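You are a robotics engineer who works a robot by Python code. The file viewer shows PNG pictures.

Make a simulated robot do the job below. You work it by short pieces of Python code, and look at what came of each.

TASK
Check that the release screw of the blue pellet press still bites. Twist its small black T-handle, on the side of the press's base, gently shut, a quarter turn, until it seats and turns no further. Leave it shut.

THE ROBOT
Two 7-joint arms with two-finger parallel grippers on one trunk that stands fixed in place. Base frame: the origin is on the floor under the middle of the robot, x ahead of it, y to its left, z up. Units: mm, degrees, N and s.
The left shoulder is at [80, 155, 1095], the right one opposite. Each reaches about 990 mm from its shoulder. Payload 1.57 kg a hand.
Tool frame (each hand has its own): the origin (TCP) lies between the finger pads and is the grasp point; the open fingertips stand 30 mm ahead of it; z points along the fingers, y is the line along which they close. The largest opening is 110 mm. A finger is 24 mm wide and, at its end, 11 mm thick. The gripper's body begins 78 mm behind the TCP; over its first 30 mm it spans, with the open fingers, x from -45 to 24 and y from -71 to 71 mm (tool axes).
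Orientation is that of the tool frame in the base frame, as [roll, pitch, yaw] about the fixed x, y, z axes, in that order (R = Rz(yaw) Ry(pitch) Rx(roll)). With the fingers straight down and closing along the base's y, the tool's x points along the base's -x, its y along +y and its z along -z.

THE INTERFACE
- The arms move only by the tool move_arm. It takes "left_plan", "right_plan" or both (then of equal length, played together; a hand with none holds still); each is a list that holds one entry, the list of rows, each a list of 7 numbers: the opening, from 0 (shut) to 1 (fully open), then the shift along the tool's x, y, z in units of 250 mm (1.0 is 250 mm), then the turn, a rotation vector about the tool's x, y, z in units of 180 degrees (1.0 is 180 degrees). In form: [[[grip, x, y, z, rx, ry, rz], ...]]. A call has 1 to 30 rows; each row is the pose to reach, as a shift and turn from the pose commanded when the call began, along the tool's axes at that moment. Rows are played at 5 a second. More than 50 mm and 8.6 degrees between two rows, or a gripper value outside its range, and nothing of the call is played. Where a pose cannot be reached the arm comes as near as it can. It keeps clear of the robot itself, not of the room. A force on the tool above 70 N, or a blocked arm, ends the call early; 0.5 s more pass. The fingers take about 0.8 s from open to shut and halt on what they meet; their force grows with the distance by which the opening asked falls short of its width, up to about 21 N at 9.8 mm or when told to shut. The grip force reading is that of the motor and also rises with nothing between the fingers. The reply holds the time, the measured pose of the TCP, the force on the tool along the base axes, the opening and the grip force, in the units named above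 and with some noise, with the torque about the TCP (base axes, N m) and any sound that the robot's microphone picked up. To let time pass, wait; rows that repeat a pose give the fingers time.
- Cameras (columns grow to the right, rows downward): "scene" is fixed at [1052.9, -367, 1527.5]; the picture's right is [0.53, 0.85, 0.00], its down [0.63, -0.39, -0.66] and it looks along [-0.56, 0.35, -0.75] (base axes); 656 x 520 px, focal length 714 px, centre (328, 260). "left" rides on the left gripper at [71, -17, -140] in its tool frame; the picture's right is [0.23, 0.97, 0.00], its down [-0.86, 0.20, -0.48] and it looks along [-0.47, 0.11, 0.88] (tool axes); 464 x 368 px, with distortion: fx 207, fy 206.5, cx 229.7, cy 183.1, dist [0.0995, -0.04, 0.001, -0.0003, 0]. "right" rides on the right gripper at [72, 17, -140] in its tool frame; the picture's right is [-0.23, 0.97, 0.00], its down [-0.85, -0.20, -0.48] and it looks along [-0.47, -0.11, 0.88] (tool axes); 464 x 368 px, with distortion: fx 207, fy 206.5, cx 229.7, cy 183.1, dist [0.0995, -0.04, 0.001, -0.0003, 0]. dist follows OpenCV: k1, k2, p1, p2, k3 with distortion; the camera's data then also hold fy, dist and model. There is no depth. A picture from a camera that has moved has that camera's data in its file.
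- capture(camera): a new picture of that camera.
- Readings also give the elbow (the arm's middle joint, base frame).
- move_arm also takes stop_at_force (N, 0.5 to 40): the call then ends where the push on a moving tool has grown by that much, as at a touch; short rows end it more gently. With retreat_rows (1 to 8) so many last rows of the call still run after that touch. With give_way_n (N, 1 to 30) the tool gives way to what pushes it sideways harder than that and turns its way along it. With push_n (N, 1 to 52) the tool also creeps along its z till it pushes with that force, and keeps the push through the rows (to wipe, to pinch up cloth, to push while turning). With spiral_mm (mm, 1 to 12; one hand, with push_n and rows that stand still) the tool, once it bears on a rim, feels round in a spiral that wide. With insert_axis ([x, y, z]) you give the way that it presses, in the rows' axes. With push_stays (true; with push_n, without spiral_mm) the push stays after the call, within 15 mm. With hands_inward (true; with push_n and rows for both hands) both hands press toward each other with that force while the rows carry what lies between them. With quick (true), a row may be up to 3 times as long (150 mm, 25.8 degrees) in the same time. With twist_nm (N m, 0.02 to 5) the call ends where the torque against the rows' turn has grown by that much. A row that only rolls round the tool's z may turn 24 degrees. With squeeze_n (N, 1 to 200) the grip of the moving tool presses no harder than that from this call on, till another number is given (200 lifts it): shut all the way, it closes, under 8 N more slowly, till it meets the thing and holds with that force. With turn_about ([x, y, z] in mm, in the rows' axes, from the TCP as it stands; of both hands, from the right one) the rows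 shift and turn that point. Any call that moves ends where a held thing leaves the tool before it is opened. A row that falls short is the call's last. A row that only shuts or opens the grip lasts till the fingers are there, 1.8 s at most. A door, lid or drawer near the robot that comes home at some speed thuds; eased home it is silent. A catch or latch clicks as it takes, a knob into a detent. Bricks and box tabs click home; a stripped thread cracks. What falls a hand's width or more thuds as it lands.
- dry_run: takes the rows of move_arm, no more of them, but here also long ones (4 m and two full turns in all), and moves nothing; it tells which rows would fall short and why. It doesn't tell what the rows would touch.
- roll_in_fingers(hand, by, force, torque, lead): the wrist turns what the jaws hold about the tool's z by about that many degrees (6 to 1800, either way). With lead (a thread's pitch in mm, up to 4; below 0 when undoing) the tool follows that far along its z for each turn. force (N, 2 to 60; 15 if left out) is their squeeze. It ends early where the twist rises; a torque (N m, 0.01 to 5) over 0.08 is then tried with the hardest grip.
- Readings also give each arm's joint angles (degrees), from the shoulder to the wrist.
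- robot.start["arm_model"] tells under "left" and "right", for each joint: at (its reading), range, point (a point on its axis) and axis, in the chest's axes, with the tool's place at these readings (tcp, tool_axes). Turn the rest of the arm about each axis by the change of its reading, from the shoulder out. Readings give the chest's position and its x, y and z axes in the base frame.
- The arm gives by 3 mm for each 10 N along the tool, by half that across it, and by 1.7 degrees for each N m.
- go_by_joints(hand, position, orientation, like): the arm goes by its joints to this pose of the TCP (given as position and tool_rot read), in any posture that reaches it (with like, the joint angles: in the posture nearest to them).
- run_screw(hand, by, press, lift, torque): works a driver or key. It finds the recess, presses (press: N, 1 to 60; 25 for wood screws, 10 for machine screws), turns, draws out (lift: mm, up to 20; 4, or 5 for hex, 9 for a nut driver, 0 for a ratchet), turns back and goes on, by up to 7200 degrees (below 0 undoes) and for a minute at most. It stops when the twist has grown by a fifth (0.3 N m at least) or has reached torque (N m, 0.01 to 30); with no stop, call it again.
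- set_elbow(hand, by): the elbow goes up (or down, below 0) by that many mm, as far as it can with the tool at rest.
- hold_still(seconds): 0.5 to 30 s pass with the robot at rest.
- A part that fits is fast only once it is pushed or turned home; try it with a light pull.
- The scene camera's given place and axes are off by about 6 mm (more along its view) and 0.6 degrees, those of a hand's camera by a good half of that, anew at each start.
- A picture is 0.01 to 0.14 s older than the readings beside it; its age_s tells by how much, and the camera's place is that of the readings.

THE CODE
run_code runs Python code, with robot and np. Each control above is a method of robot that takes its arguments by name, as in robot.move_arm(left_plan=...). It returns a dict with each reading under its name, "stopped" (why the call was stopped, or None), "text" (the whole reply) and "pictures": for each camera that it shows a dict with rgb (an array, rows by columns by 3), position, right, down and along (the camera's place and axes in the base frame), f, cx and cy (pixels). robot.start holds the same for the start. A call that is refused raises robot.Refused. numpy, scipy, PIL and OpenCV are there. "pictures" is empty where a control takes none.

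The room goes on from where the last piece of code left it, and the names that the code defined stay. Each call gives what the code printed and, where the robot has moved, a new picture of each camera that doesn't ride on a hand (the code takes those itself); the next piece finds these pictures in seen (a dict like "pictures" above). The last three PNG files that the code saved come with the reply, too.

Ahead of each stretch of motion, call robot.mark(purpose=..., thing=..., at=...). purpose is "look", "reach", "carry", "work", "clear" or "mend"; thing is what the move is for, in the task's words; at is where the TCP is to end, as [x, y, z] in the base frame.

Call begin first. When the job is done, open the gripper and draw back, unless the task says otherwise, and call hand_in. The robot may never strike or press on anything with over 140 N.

Request:
begin()

```text
The code runs in /workdir/runs/start0.
clock: 0.0
left_position: [592.2, 162.1, 1026.0]
left_tool_rot: [180.0, 0.0, 180.0]
left_wrist_force: [-0.1, 0.0, 0.2]
left_ft_torque: [0.03, 0.01, 0.03]
left_opening: 110.3
left_grip_force: 0.1
left_joint angles: [-6.5, 24.8, -5.5, 99.6, -8.3, 56.0, 6.2]
left_elbow: [276.8, 192.2, 1432.8]
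right_position: [608.9, -300.2, 1102.3]
right_tool_rot: [180.0, -0.1, -179.9]
right_wrist_force: [0.4, -0.2, -0.4]
right_ft_torque: [-0.01, 0.01, -0.02]
right_opening: 110.0
right_grip_force: 0.0
right_joint angles: [8.7, 23.6, -3.4, 84.4, -8.1, 70.2, -9.2]
right_elbow: [267.9, -241.0, 1428.5]
chest position: [84.8, 0.5, 1094.1]
chest axes: [[1.0, 0.0, -0.0034], [0.0, 1.0, 0.0003], [0.0034, -0.0003, 1.0]]
at 0 s; pictures: scene
```

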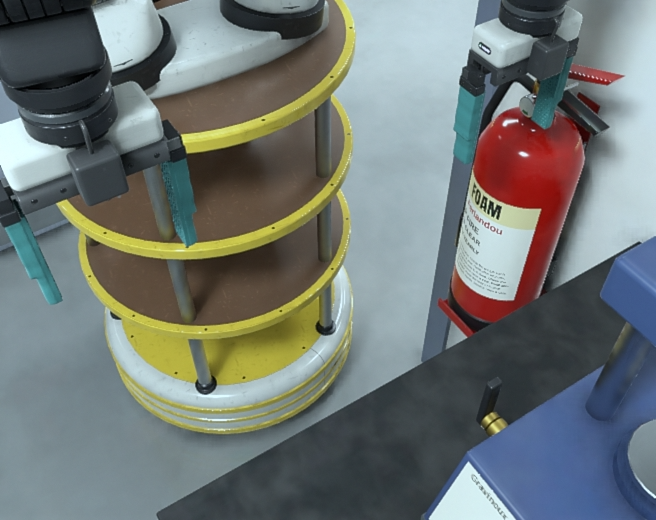

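```python
from PIL import Image
import json
P={}
for c in ['scene','left','right']:
    r=robot.capture(camera=c)
    p=r['pictures'][c];P[c]=p
    print(c,{k:v for k,v in p.items() if k!='rgb'})
    im=Image.fromarray(p['rgb']); im.resize((im.width*2,im.height*2),Image.LANCZOS).save(c+'.png')
print(robot.start['arm_model'])
print(robot.start.keys())
```

```text
scene {'position': array([1052.9, -367. , 1527.5]), 'right': array([0.5284, 0.849 , 0.    ]), 'down': array([ 0.6345, -0.3949, -0.6644]), 'along': array([-0.5641,  0.3511, -0.7474]), 'f': 714.3, 'cx': 328.0, 'cy': 260.0, 'age_s': 0.053}
left {'position': array([ 521.2,  145.8, 1167.8]), 'right': array([-0.2289,  0.9734,  0.0012]), 'down': array([0.8552, 0.2004, 0.4781]), 'along': array([ 0.4651,  0.1105, -0.8783]), 'f': 207.0, 'cx': 229.7, 'cy': 183.1, 'fy': 206.5, 'dist': array([ 0.0995, -0.04  ,  0.001 , -0.0003,  0.    ]), 'model': 'radial', 'age_s': 0.042}
right {'position': array([ 537.1, -284.2, 1243.7]), 'right': array([ 2.270e-01,  9.739e-01, -2.000e-04]), 'down': array([ 0.8555, -0.1993,  0.478 ]), 'along': array([ 0.4655, -0.1087, -0.8783]), 'f': 207.0, 'cx': 229.7, 'cy': 183.1, 'fy': 206.5, 'dist': array([ 0.0995, -0.04  ,  0.001 , -0.0003,  0.    ]), 'model': 'radial', 'age_s': 0.054}
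{'left': {'at': [-6.49, 24.85, -5.49, 99.61, -8.28, 56.01, 6.16], 'range': [[-129.0, 129.0], [-84.0, 118.0], [-147.0, 147.0], [2.0, 147.0], [-164.0, 164.0], [-115.0, 115.0], [-172.0, 172.0]], 'point': [[-3.2, 131.4, -147.7], [-3.7, 155.3, 0.3], [45.1, 166.9, 106.8], [193.9, 190.9, 339.4], [307.6, 184.2, 309.5], [503.4, 163.1, 178.5], [503.8, 163.1, 108.5]], 'axis': [[-0.0033, 0.1596, 0.9872], [0.1136, 0.9808, -0.1582], [-0.4145, -0.0979, -0.9048], [0.0268, 0.9925, -0.1197], [-0.8277, 0.0892, 0.554], [0.1073, 0.9942, 0.0003], [-0.0059, 0.0004, 1.0]], 'slides': [False, False, False, False, False, False, False], 'tcp': [504.8, 163.0, -64.5], 'tool_axes': [[-1.0, -0.0001, -0.0059], [-0.0001, 1.0, -0.0004], [0.0059, -0.0004, -1.0]]}, 'right': {'at': [8.65, 23.59, -3.42, 84.43, -8.06, 70.18, -9.16], 'range': [[-129.0, 129.0], [-84.0, 118.0], [-147.0, 147.0], [2.0, 147.0], [-164.0, 164.0], [-115.0, 115.0], [-172.0, 172.0]], 'point': [[-3.2, -130.8, -147.7], [-3.7, -154.7, 0.4], [42.5, -178.8, 105.9], [184.8, -240.2, 335.8], [300.1, -264.2, 334.6], [520.3, -299.6, 255.7], [520.7, -299.7, 185.7]], 'axis': [[0.0033, 0.159, -0.9873], [0.1499, 0.976, 0.1577], [0.3927, -0.2052, 0.8965], [0.2037, 0.97, 0.1327], [0.9307, -0.1498, -0.3336], [0.1591, 0.9873, 0.0005], [0.0059, -0.0004, -1.0]], 'slides': [False, False, False, False, False, False, False], 'tcp': [521.7, -299.7, 12.7], 'tool_axes': [[-1.0, -0.0001, -0.0059], [-0.0001, 1.0, -0.0004], [0.0059, -0.0004, -1.0]]}}
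dict_keys(['stopped', 'text', 'clock', 'left_position', 'left_tool_rot', 'left_wrist_force', 'left_ft_torque', 'left_opening', 'left_grip_force', 'left_joint angles', 'left_elbow', 'right_position', 'right_tool_rot', 'right_wrist_force', 'right_ft_torque', 'right_opening', 'right_grip_force', 'right_joint angles', 'right_elbow', 'chest position', 'chest axes', 'pictures', 'arm_model'])
at 0 s; pictures: scene.png, left.png, right.png
```

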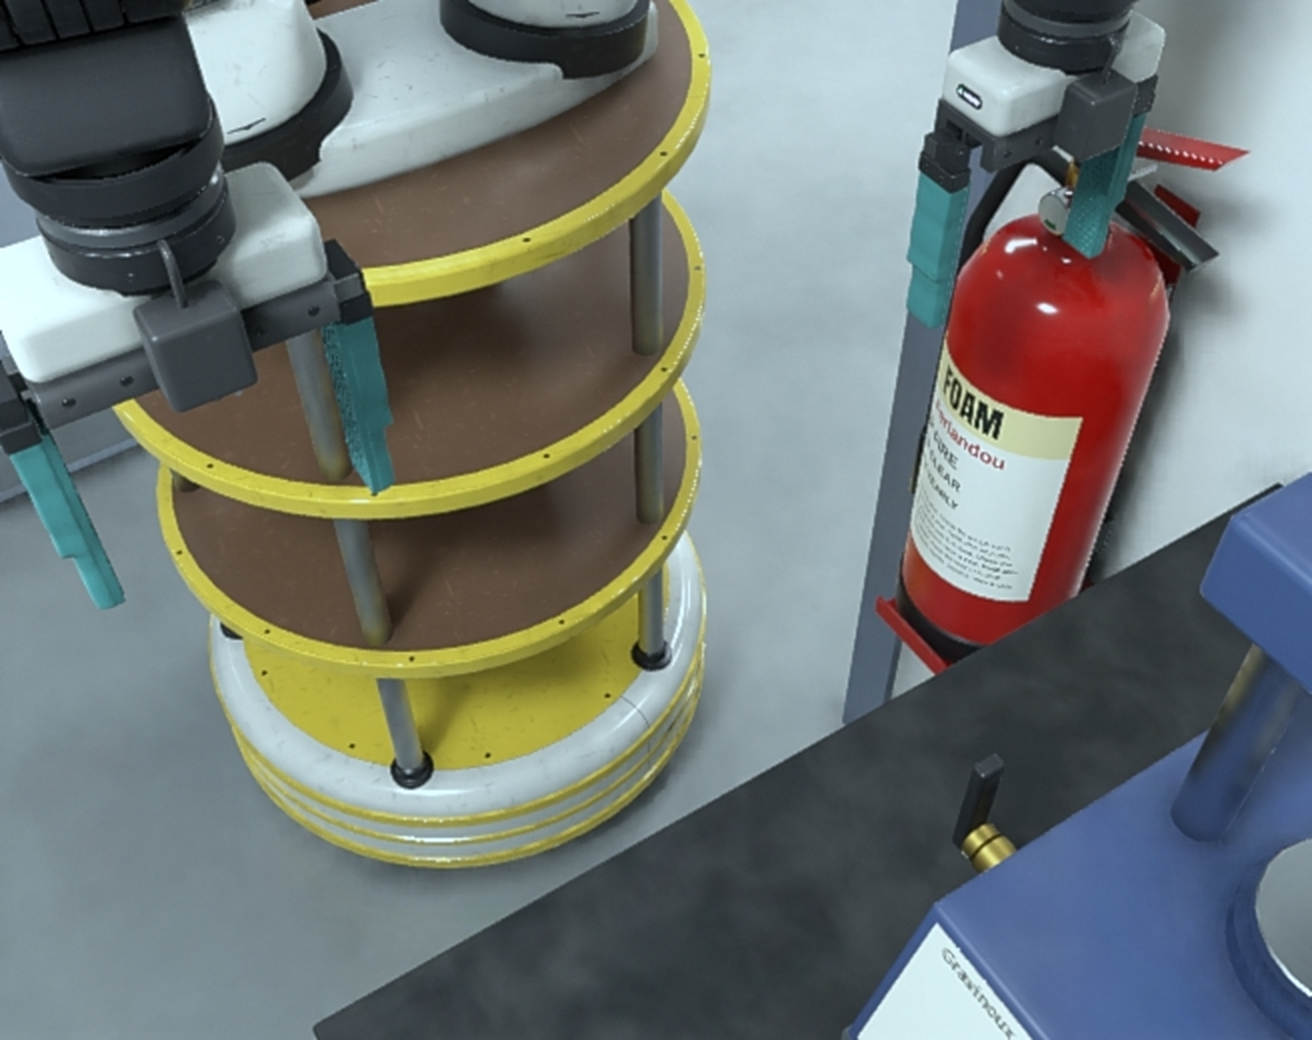

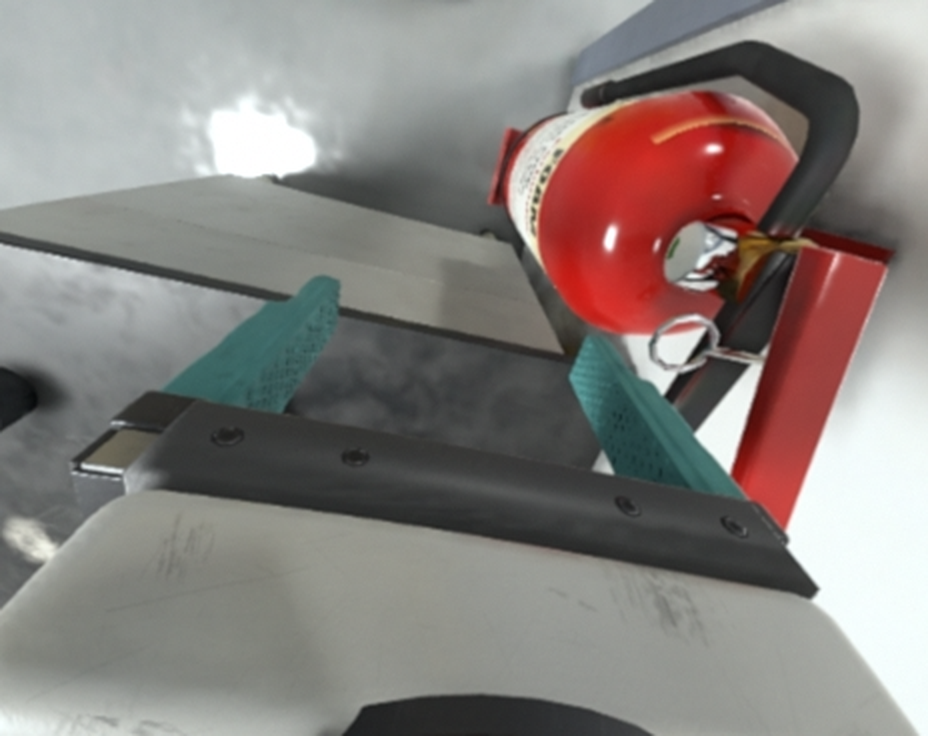

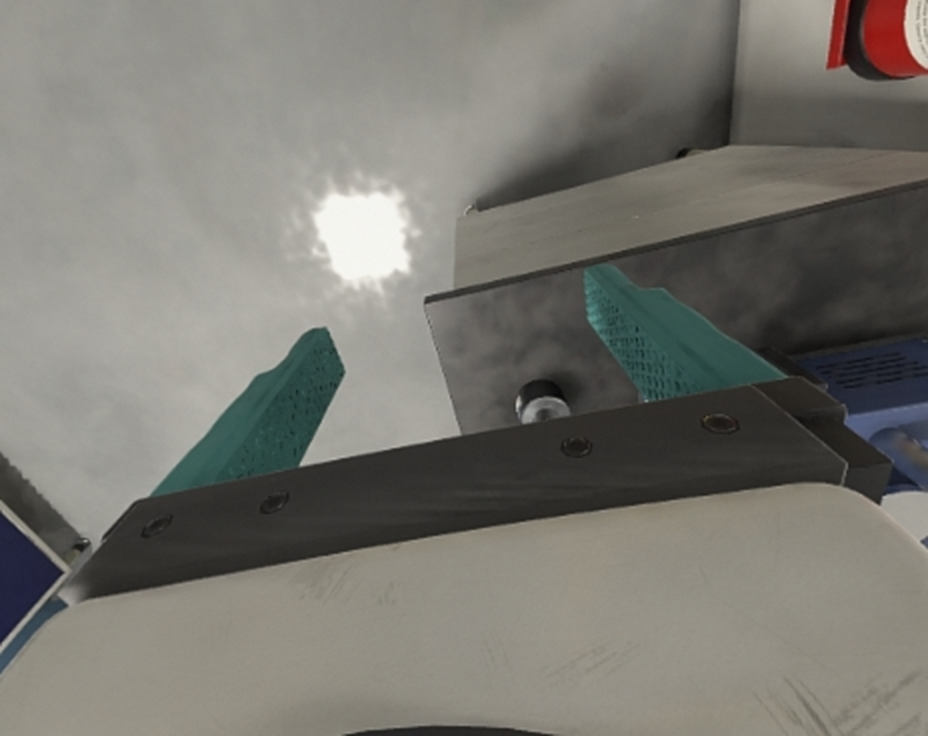

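```python
import cv2
def ray(p,u,v):
    if 'dist' in p:
        K=np.array([[p['f'],0,p['cx']],[0,p['fy'],p['cy']],[0,0,1]])
        x,y=cv2.undistortPoints(np.array([[[u,v]]],float),K,np.array(p['dist']))[0,0]
    else:
        x,y=(u-p['cx'])/p['f'],(v-p['cy'])/p['f']
    d=p['right']*x+p['down']*y+p['along']
    return np.array(p['position'],float),d/np.linalg.norm(d)
def tri(*rs):
    A=np.zeros((3,3));b=np.zeros(3)
    for o,d in rs:
        M=np.eye(3)-np.outer(d,d);A+=M;b+=M@o
    X=np.linalg.solve(A,b)
    return X,[float(np.linalg.norm(np.cross(X-o,d))) for o,d in rs]
def onz(p,u,v,z):
    o,d=ray(p,u,v);return o+d*(z-o[2])/d[2]
def proj(p,X):
    X=np.array(X,float)-p['position']
    c=np.array([X@p['right'],X@p['down'],X@p['along']])
    if 'dist' in p:
        K=np.array([[p['f'],0,p['cx']],[0,p['fy'],p['cy']],[0,0,1]])
        return cv2.projectPoints(c.reshape(1,3),np.zeros(3),np.zeros(3),K,np.array(p['dist']))[0].ravel()
    return np.array([p['cx']+p['f']*c[0]/c[2],p['cy']+p['f']*c[1]/c[2]])
def crop(p,box,s,name):
    im=Image.fromarray(p['rgb']).crop(box); im.resize((im.width*s,im.height*s),Image.BICUBIC).save(name)
np.set_printoptions(precision=2,suppress=True)
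print(tri(ray(P['scene'],156.5,513),ray(P['right'],212.5,151)))
print(tri(ray(P['scene'],639,241),ray(P['left'],282,178)))
crop(P['scene'],(440,350,560,470),8,'a.png')
crop(P['right'],(340,130,464,290),6,'b.png')
crop(P['left'],(0,140,120,300),6,'c.png')
```

```text
(array([ 693.39, -362.14,  770.19]), [0.862127004025476, 0.8621270040255691])
(array([699.26, 316.04, 807.93]), [31.200249562954763, 31.200249562955065])
at 0 s; pictures: a.png, b.png, c.png
```

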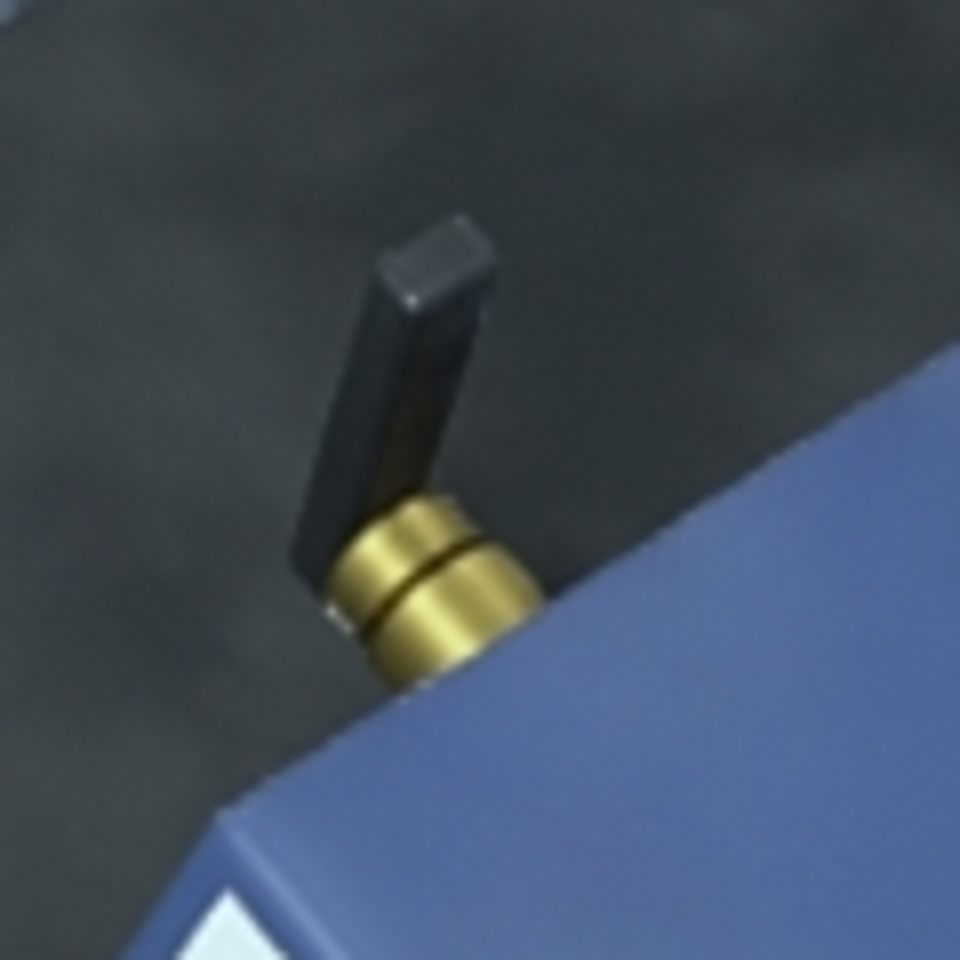

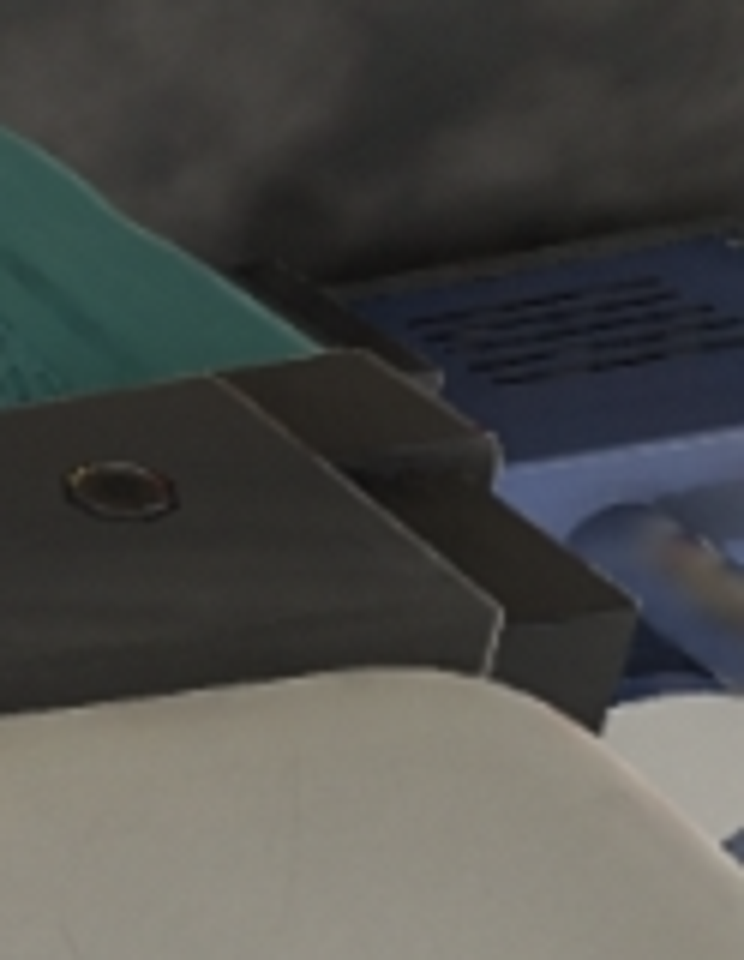

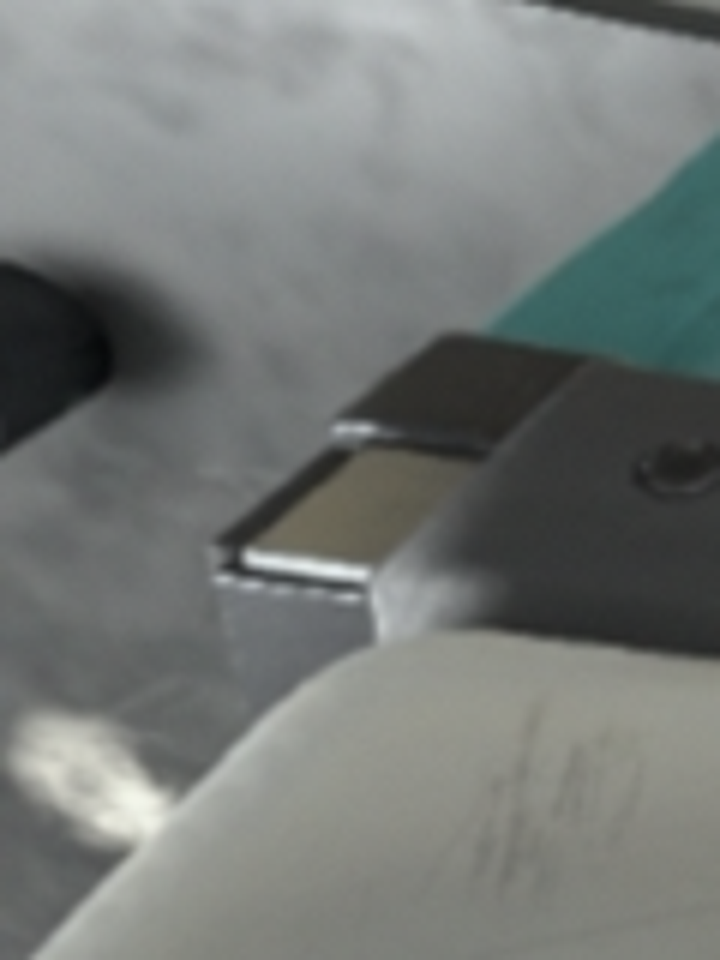

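```python
S=P['scene'];Rr=P['right'];L=P['left']
print('edge',onz(S,156.5,513,770),onz(S,422,362,770),onz(S,639,241,770),onz(Rr,464,92,770),onz(L,282,178,770),onz(L,0,122,770))
print('press bottom',onz(Rr,397,178,770),onz(Rr,462,166,770))
for z in [840,850,860,870,880,890,900,920]:
    print(z,onz(Rr,423,208,z),onz(Rr,463.5,201,z),onz(S,467.5,451,z),onz(S,603,366,z))
print('handle')
for z in [810,820,830,840,850,860,870,880,900]:
    print(z,onz(S,494.5,383,z),onz(S,490,421,z))
print('obj',onz(Rr,270,197,770),onz(L,10,198,770))
print('column',tri(ray(S,602,406),ray(Rr,445,222)))
```

```text
edge [ 693.52 -361.3   770.  ] [689.6   -1.47 770.  ] [688.63 392.08 770.  ] [691.29 161.63 770.  ] [694.02 302.31 770.  ] [ 703.74 -232.09  770.  ]
press bottom [867.31  61.59 770.  ] [866.95 200.66 770.  ]
840 [911.34  74.37 840.  ] [910.15 154.27 840.  ] [836.45 -61.31 840.  ] [836.32 136.32 840.  ]
850 [902.07  65.48 850.  ] [900.91 143.41 850.  ] [839.6  -65.76 850.  ] [839.47 129.   850.  ]
860 [892.8  56.6 860. ] [891.67 132.55 860.  ] [842.75 -70.21 860.  ] [842.62 121.68 860.  ]
870 [883.53  47.72 870.  ] [882.43 121.69 870.  ] [845.89 -74.65 870.  ] [845.77 114.36 870.  ]
880 [874.26  38.84 880.  ] [873.19 110.83 880.  ] [849.04 -79.1  880.  ] [848.92 107.04 880.  ]
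890 [864.99  29.96 890.  ] [863.95  99.96 890.  ] [852.19 -83.55 890.  ] [852.07  99.72 890.  ]
900 [855.72  21.07 900.  ] [854.71  89.1  900.  ] [855.34 -87.99 900.  ] [855.22  92.4  900.  ]
920 [837.18   3.31 920.  ] [836.23  67.38 920.  ] [861.64 -96.88 920.  ] [861.52  77.75 920.  ]
handle
810 [776.76  33.46 810.  ] [811.98  -3.4  810.  ]
820 [780.61  27.87 820.  ] [815.33  -8.47 820.  ]
830 [784.46  22.29 830.  ] [818.69 -13.54 830.  ]
840 [788.31  16.71 840.  ] [822.05 -18.6  840.  ]
850 [792.16  11.13 850.  ] [825.41 -23.67 850.  ]
860 [796.01   5.55 860.  ] [828.77 -28.74 860.  ]
870 [799.86  -0.03 870.  ] [832.12 -33.81 870.  ]
880 [803.7   -5.61 880.  ] [835.48 -38.87 880.  ]
900 [811.4  -16.78 900.  ] [842.2  -49.01 900.  ]
obj [ 854.36 -246.82  770.  ] [ 873.99 -253.26  770.  ]
column (array([889.59,  53.86, 909.27]), [3.0788531420261664, 3.078853142026305])
at 0 s; pictures: none, as the robot has not moved
```

```python
from scipy.spatial.transform import Rotation as Rot, Slerp
def RM(e): return Rot.from_euler('xyz',e,degrees=True).as_matrix()
cmd={'p':np.array(robot.start['right_position'],float),'R':RM(robot.start['right_tool_rot'])}
def row(p,R,g):
    d=cmd['R'].T@(np.array(p)-cmd['p'])/250
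    rv=Rot.from_matrix(cmd['R'].T@R).as_rotvec()/np.pi
    return [float(g)]+[float(x) for x in d]+[float(x) for x in rv]
def ease(n):
    t=np.arange(1,n+1)/n
    return 0.5-0.5*np.cos(np.pi*t)
def line(p,R,g0,g1,n):
    sl=Slerp([0,1],Rot.from_matrix([cmd['R'],R]))
    return [row(cmd['p']+(np.array(p)-cmd['p'])*s,sl(min(s,1)).as_matrix(),g0+(g1-g0)*s) for s in ease(n)]
def Rtool(pitch,yaw=0):
    a=np.radians(pitch)
    z=np.array([np.cos(a),0,-np.sin(a)]);y=np.array([0,1.,0]);x=np.cross(y,z)
    return Rot.from_euler('z',yaw,degrees=True).as_matrix()@np.column_stack([x,y,z])
def Rx(a): return Rot.from_euler('x',a,degrees=True).as_matrix()
for pit in [20,30]:
    R1=Rtool(pit)
    ax=np.array([825,-25,850.]);g=np.array([815,-25,875.])
    rows=line([735,-25,920],R1,1,.45,14)+[row(g,R1,.45)]+[row(ax+Rx(a)@(g-ax),Rx(a)@R1,0) for a in range(10,111,10)]
    r=robot.dry_run(right_plan=[rows]);print(r['text'])
```

```text
every row is in reach
every row is in reach
at 0 s; pictures: scene
```

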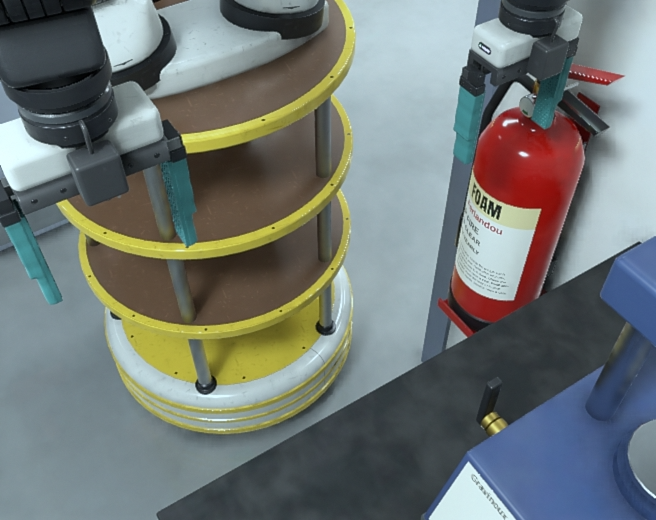

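```python
def show(r):
    for k in ['stopped','clock','right_position','right_tool_rot','right_wrist_force','right_ft_torque','right_opening','right_grip_force','right_joint angles','right_elbow']: print(k,r.get(k))
p1=np.array([735,-25,915.]);R1=Rtool(25)
robot.mark(purpose='reach',thing="release screw's black T-handle",at=p1.tolist())
r=robot.move_arm(right_plan=[line(p1,R1,1,.4,15)])
print(r['text'])
if not r['stopped']: cmd={'p':p1,'R':R1}
H1=robot.capture(camera='right')['pictures']['right']
crop(H1,(0,0,464,368),2,'right.png')
```

```text
clock: 4.3
left_position: [592.0, 163.6, 1026.5]
left_tool_rot: [180.0, -0.1, 180.0]
left_wrist_force: [0.3, -0.8, 0.3]
left_ft_torque: [-0.03, 0.0, 0.01]
left_opening: 110.3
left_grip_force: 0.1
left_joint angles: [-6.5, 24.9, -5.5, 99.5, -8.3, 56.2, 6.1]
left_elbow: [276.8, 192.2, 1432.8]
right_position: [733.9, -24.5, 917.6]
right_tool_rot: [-179.8, 64.9, -179.8]
right_wrist_force: [0.9, 0.6, 0.0]
right_ft_torque: [0.02, -0.03, 0.01]
right_opening: 43.3
right_grip_force: 0.0
right_joint angles: [-48.6, 58.9, -42.0, 116.6, 9.6, -41.9, 25.8]
right_elbow: [332.0, 59.0, 1308.4]
right joints allow a turn about the tool's z of: [290.0, -130.0]
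chest position: [83.1, -0.1, 1094.0]
chest axes: [[1.0, 0.0, -0.0034], [0.0, 1.0, -0.0007], [0.0034, 0.0007, 1.0]]
at 4 s; pictures: scene, right.png
```

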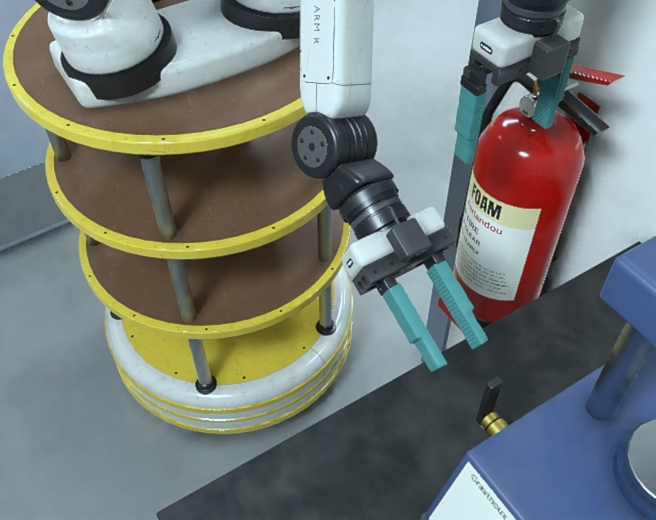

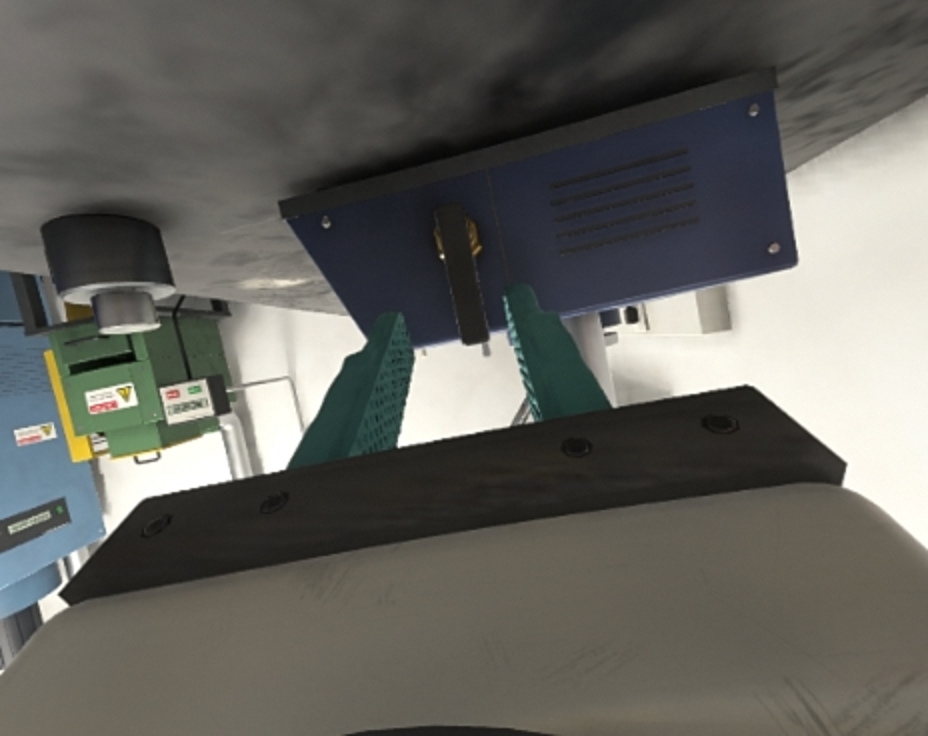

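```python
def avg(cam,n=6):
    ps=[robot.capture(camera=cam)['pictures'][cam] for _ in range(n)]
    p=dict(ps[-1]);p['rgb']=np.mean([q['rgb'] for q in ps],0).astype(np.uint8)
    for k in ['position','right','down','along']: p[k]=np.mean([q[k] for q in ps],0)
    return p
def cropg(p,box,s,name,gam=0.6):
    a=(255*(p['rgb']/255.)**gam).astype(np.uint8)
    im=Image.fromarray(a).crop(box); im.resize((im.width*s,im.height*s),Image.BICUBIC).save(name)
H1=avg('right',4);S1=avg('scene',4)
print({k:v for k,v in H1.items() if k!='rgb'})
cropg(H1,(180,85,280,185),10,'a.png')
cropg(S1,(440,350,540,450),10,'b.png')
cropg(H1,(120,20,420,200),4,'c.png')
```

```text
{'position': array([577.2,  -7.8, 911.9]), 'right': array([0.1 , 0.97, 0.2 ]), 'down': array([-0.07, -0.2 ,  0.98]), 'along': array([ 0.99, -0.11,  0.05]), 'f': 207.0, 'cx': 229.7, 'cy': 183.1, 'fy': 206.5, 'dist': array([ 0.1 , -0.04,  0.  , -0.  ,  0.  ]), 'model': 'radial', 'age_s': 0.041}
at 4 s; pictures: a.png, b.png, c.png
```

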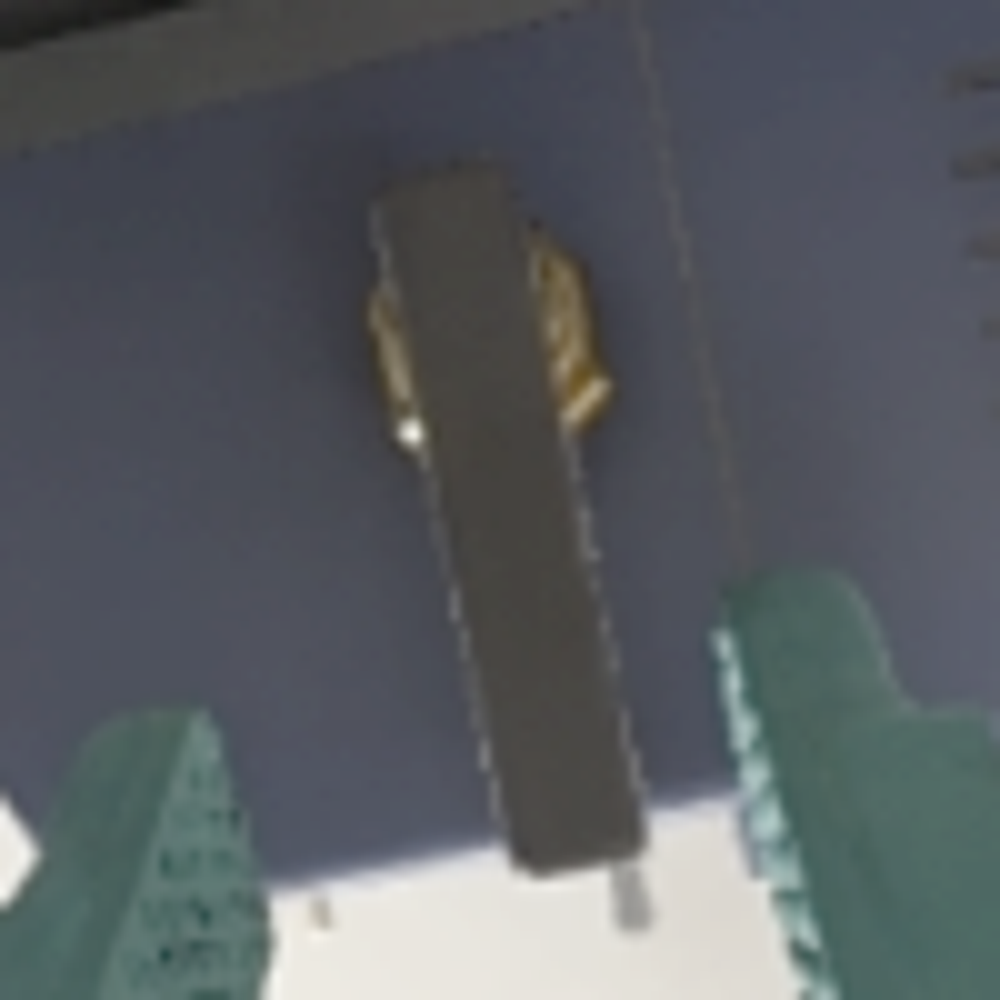

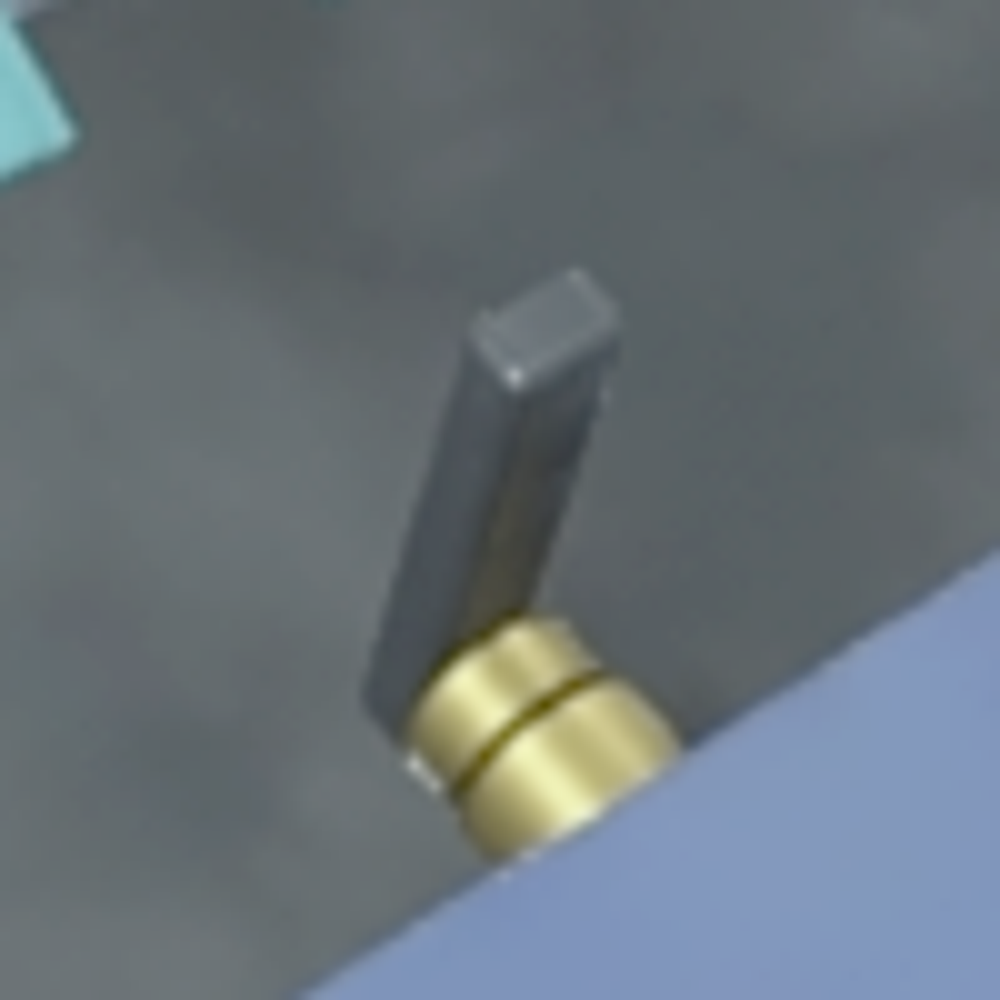

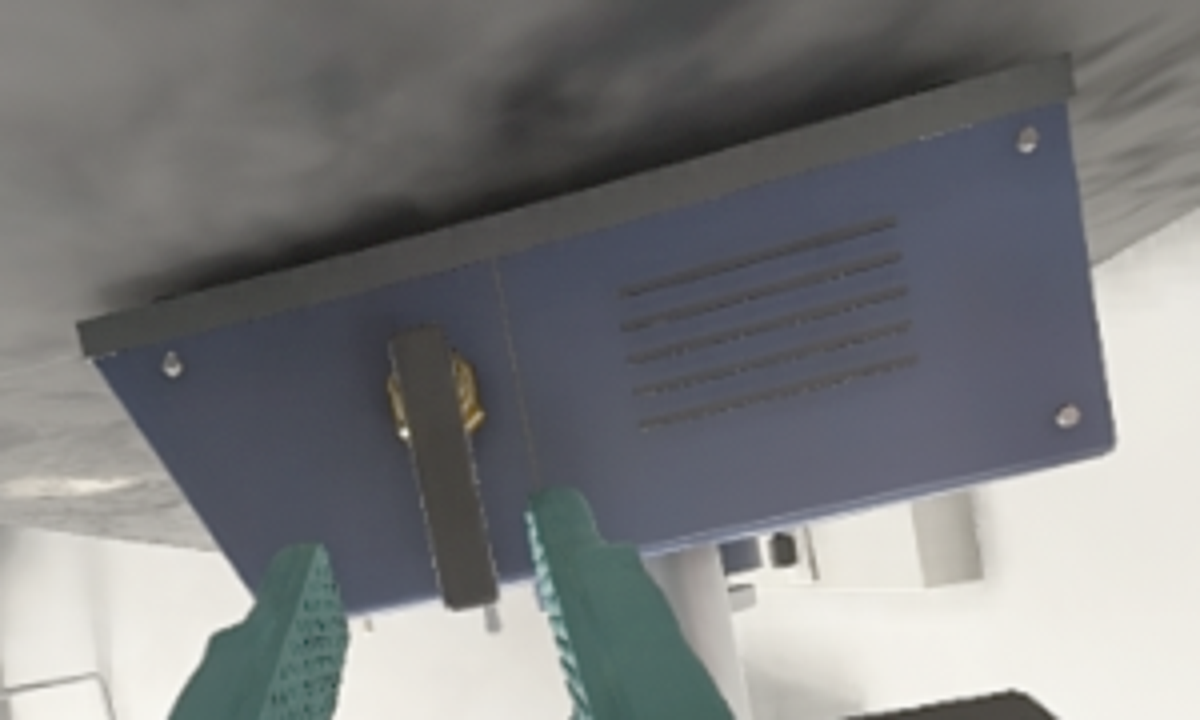

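```python
def h(X,Y): return ray(H1,180+X/10-.5,85+Y/10-.5)
def s(X,Y): return ray(S1,440+X/10-.5,350+Y/10-.5)
def onx(r,x): o,d=r; return o+d*(x-o[0])/d[0]
def onzz(r,z): o,d=r; return o+d*(z-o[2])/d[2]
A=tri(h(515,874),s(468,328));B=tri(h(647,850),s(578,265));C=tri(h(372,190),s(360,705))
print(A,B,C,sep='\n')
x0=A[0][0]
for q in [(515,874),(647,850),(372,190),(505,155)]: print(onx(h(*q),x0))
for q in [(468,328),(578,265),(515,390),(625,315)]: print(onzz(s(*q),A[0][2]))
print('brass')
for x in [825,835,845,855]:
    print(x,onx(h(372,350),x),onx(h(590,310),x),onx(h(482,335),x), onx(s(410,770),x),onx(s(570,635),x),onx(s(500,865),x),onx(s(685,745),x))
def hc(X,Y): return ray(H1,120+X/4-.5,20+Y/4-.5)
for q in [(78,323),(1070,54),(88,358),(1068,98),(1113,448),(355,612),(497,258),(538,480)]: print(q,onx(hc(*q),855))
pt=np.array(r['right_position']);Rt=RM(r['right_tool_rot'])
im=Image.fromarray(S1['rgb']).crop((330,190,510,390)).resize((900,1000),Image.BICUBIC);im=np.array(im)
im2=np.array(Image.fromarray((255*(H1['rgb']/255.)**.6).astype(np.uint8)).crop((160,110,310,240)).resize((1050,910),Image.BICUBIC))
for sy in [-1,1]:
  for sx in [-12,12]:
    for w in [21.65,32.65]:
        X=pt+Rt@np.array([sx,sy*w,30])
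        u=(proj(S1,X)+.5-[330,190])*5; cv2.circle(im,tuple(int(a) for a in u),3,(255,0,0),-1)
        u=(proj(H1,X)+.5-[160,110])*7; cv2.circle(im2,tuple(int(a) for a in u),3,(255,0,0),-1)
  for sx in [-45,-24,24]:
    for z in [-78,-108]:
        X=pt+Rt@np.array([sx,sy*71,z])
        u=(proj(S1,X)+.5-[330,190])*5; cv2.circle(im,tuple(int(a) for a in u),3,(255,0,255),-1)
Image.fromarray(im).save('a.png');Image.fromarray(im2).save('b.png')
```

```text
(array([810.73, -29.26, 911.21]), [0.19068721546881126, 0.19068721546861048])
(array([810.87, -14.55, 911.35]), [0.6607676272034056, 0.6607676272034669])
(array([811.01, -28.9 , 834.68]), [0.42271217416224, 0.42271217416222934])
[810.73 -29.09 911.3 ]
[810.73 -13.97 911.68]
[810.73 -29.26 834.59]
[810.73 -14.23 834.4 ]
[810.75 -29.47 911.21]
[810.92 -15.23 911.21]
[818.75 -30.18 911.21]
[817.91 -15.11 911.21]
brass
825 [825.   -34.4  847.49] [825.    -8.48 848.85] [825.   -21.36 848.73] [825.   -36.25 849.74] [825.   -16.54 859.51] [825.   -14.63 807.26] [825.    11.98 808.54]
835 [835.   -35.47 844.89] [835.    -8.51 846.3 ] [835.   -21.91 846.19] [835.   -50.76 879.47] [835.   -31.92 888.82] [835.   -30.09 838.86] [835.    -4.65 840.08]
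845 [845.   -36.55 842.29] [845.    -8.53 843.76] [845.   -22.45 843.64] [845.   -65.28 909.21] [845.   -47.29 918.13] [845.   -45.55 870.47] [845.   -21.28 871.63]
855 [855.   -37.62 839.69] [855.    -8.56 841.21] [855.   -23.   841.09] [855.   -79.79 938.95] [855.   -62.67 947.44] [855.   -61.01 902.07] [855.   -37.91 903.18]
(78, 323) [ 855.   -134.31  793.03]
(1070, 54) [855.   174.51 792.25]
(88, 358) [ 855.   -133.86  804.62]
(1068, 98) [855.   172.33 803.96]
(1113, 448) [855.   170.35 904.87]
(355, 612) [855.   -63.68 905.72]
(497, 258) [855.     5.64 804.84]
(538, 480) [855.     5.15 875.75]
at 4 s; pictures: a.png, b.png
```

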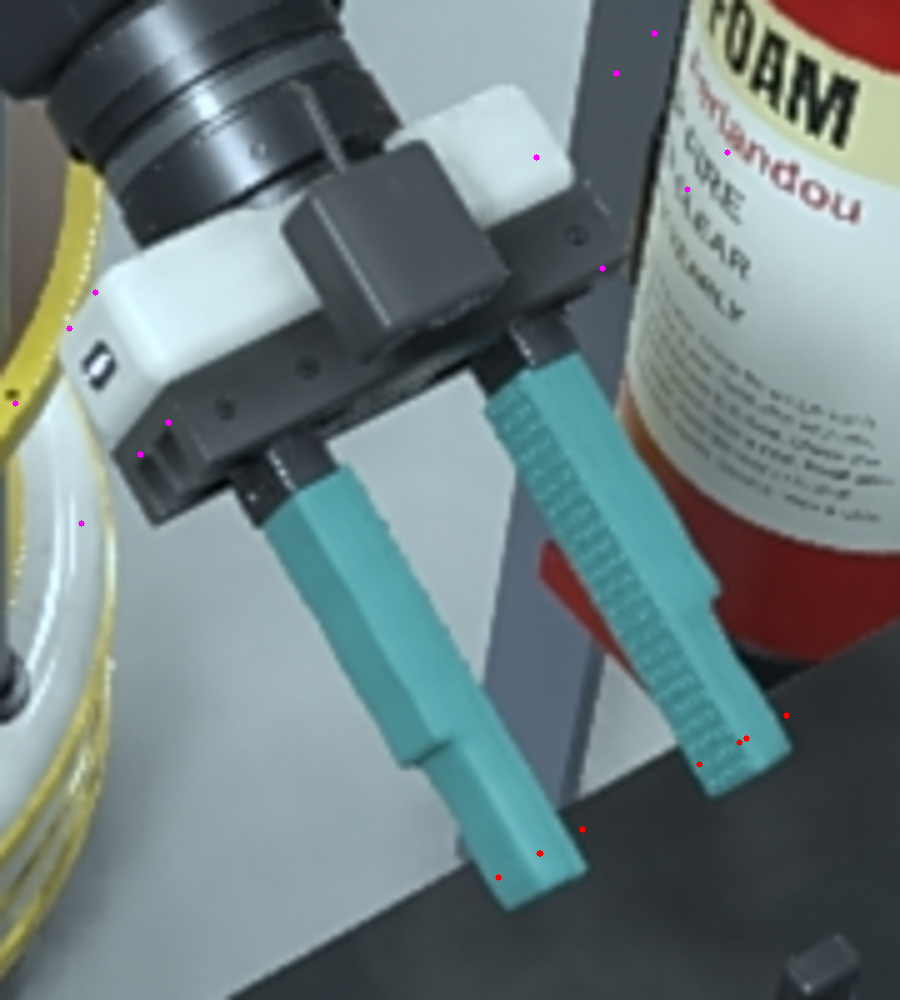

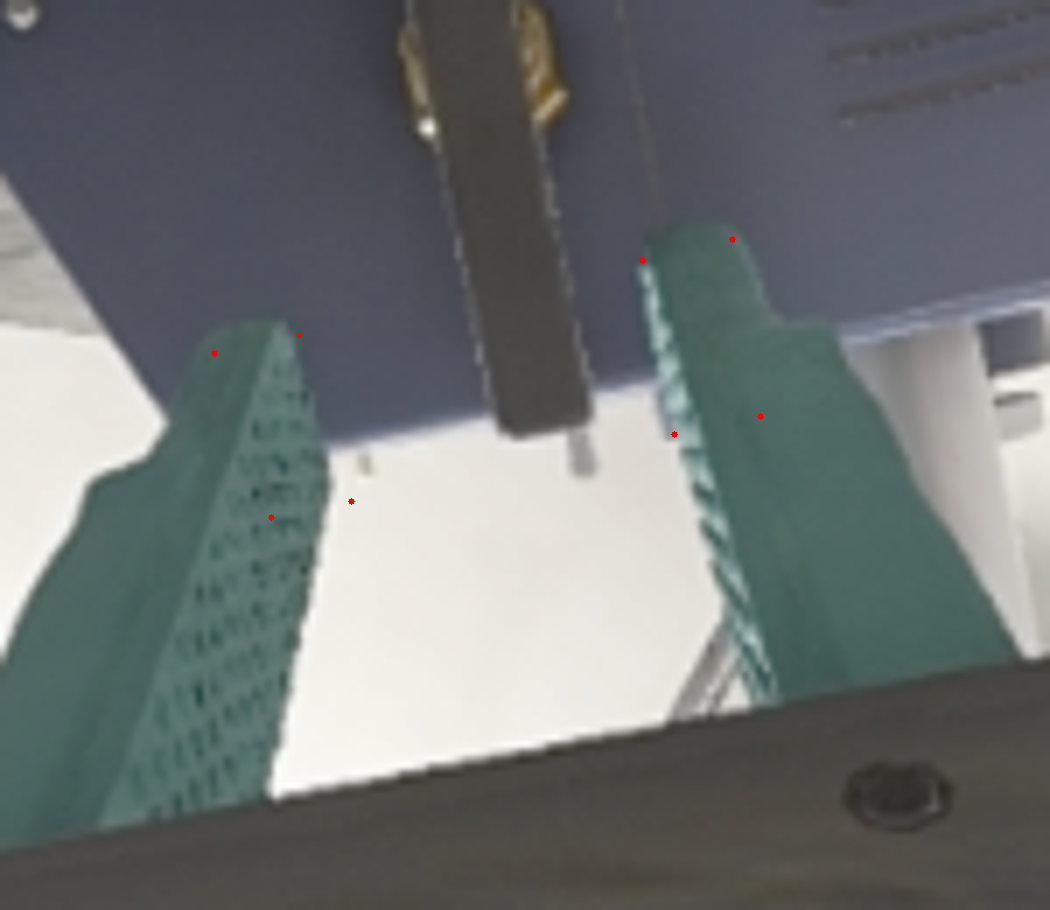

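```python
cropg(P['scene'],(0,200,220,320),5,'a.png',1)
cropg(P['scene'],(435,90,585,180),7,'b.png',1)
a=Image.fromarray(S1['rgb']).crop((140,490,190,520)).resize((750,450),Image.BICUBIC)
b=Image.fromarray(P['right']['rgb']).crop((195,135,245,165)).resize((750,450),Image.BICUBIC)
c=Image.new('RGB',(750,900));c.paste(a,(0,0));c.paste(b,(0,450));c.save('c.png')
st=robot.start
for hnd,box,sc in [('right',(0,200),5),('left',(435,90),7)]:
    for sy in [-1,1]:
        for sx in [-12,12]:
            for w in [55,66]:
                X=np.array(st[hnd+'_position'])+RM(st[hnd+'_tool_rot'])@np.array([sx,sy*w,30])
                print(hnd,sx,sy*w,(proj(S1,X)+.5-box)*sc)
rr=robot.capture(camera='right');print(rr['text'])
```

```text
right -12 -55 [317.21 446.47]
right -12 -66 [251.39 474.05]
right 12 -55 [271.43 352.76]
right 12 -66 [206.8  379.12]
right -12 55 [930.67 189.35]
right -12 66 [987.88 165.38]
right 12 55 [874.74 106.73]
right 12 66 [931.08  83.76]
left -12 -55 [267.1  466.31]
left -12 -66 [214.47 489.57]
left 12 -55 [174.23 386.46]
left 12 -66 [122.03 408.97]
left -12 55 [767.26 245.23]
left -12 66 [814.8  224.22]
left 12 55 [670.72 172.38]
left 12 66 [717.96 152.02]
taken
at 4 s; pictures: a.png, b.png, c.png
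```

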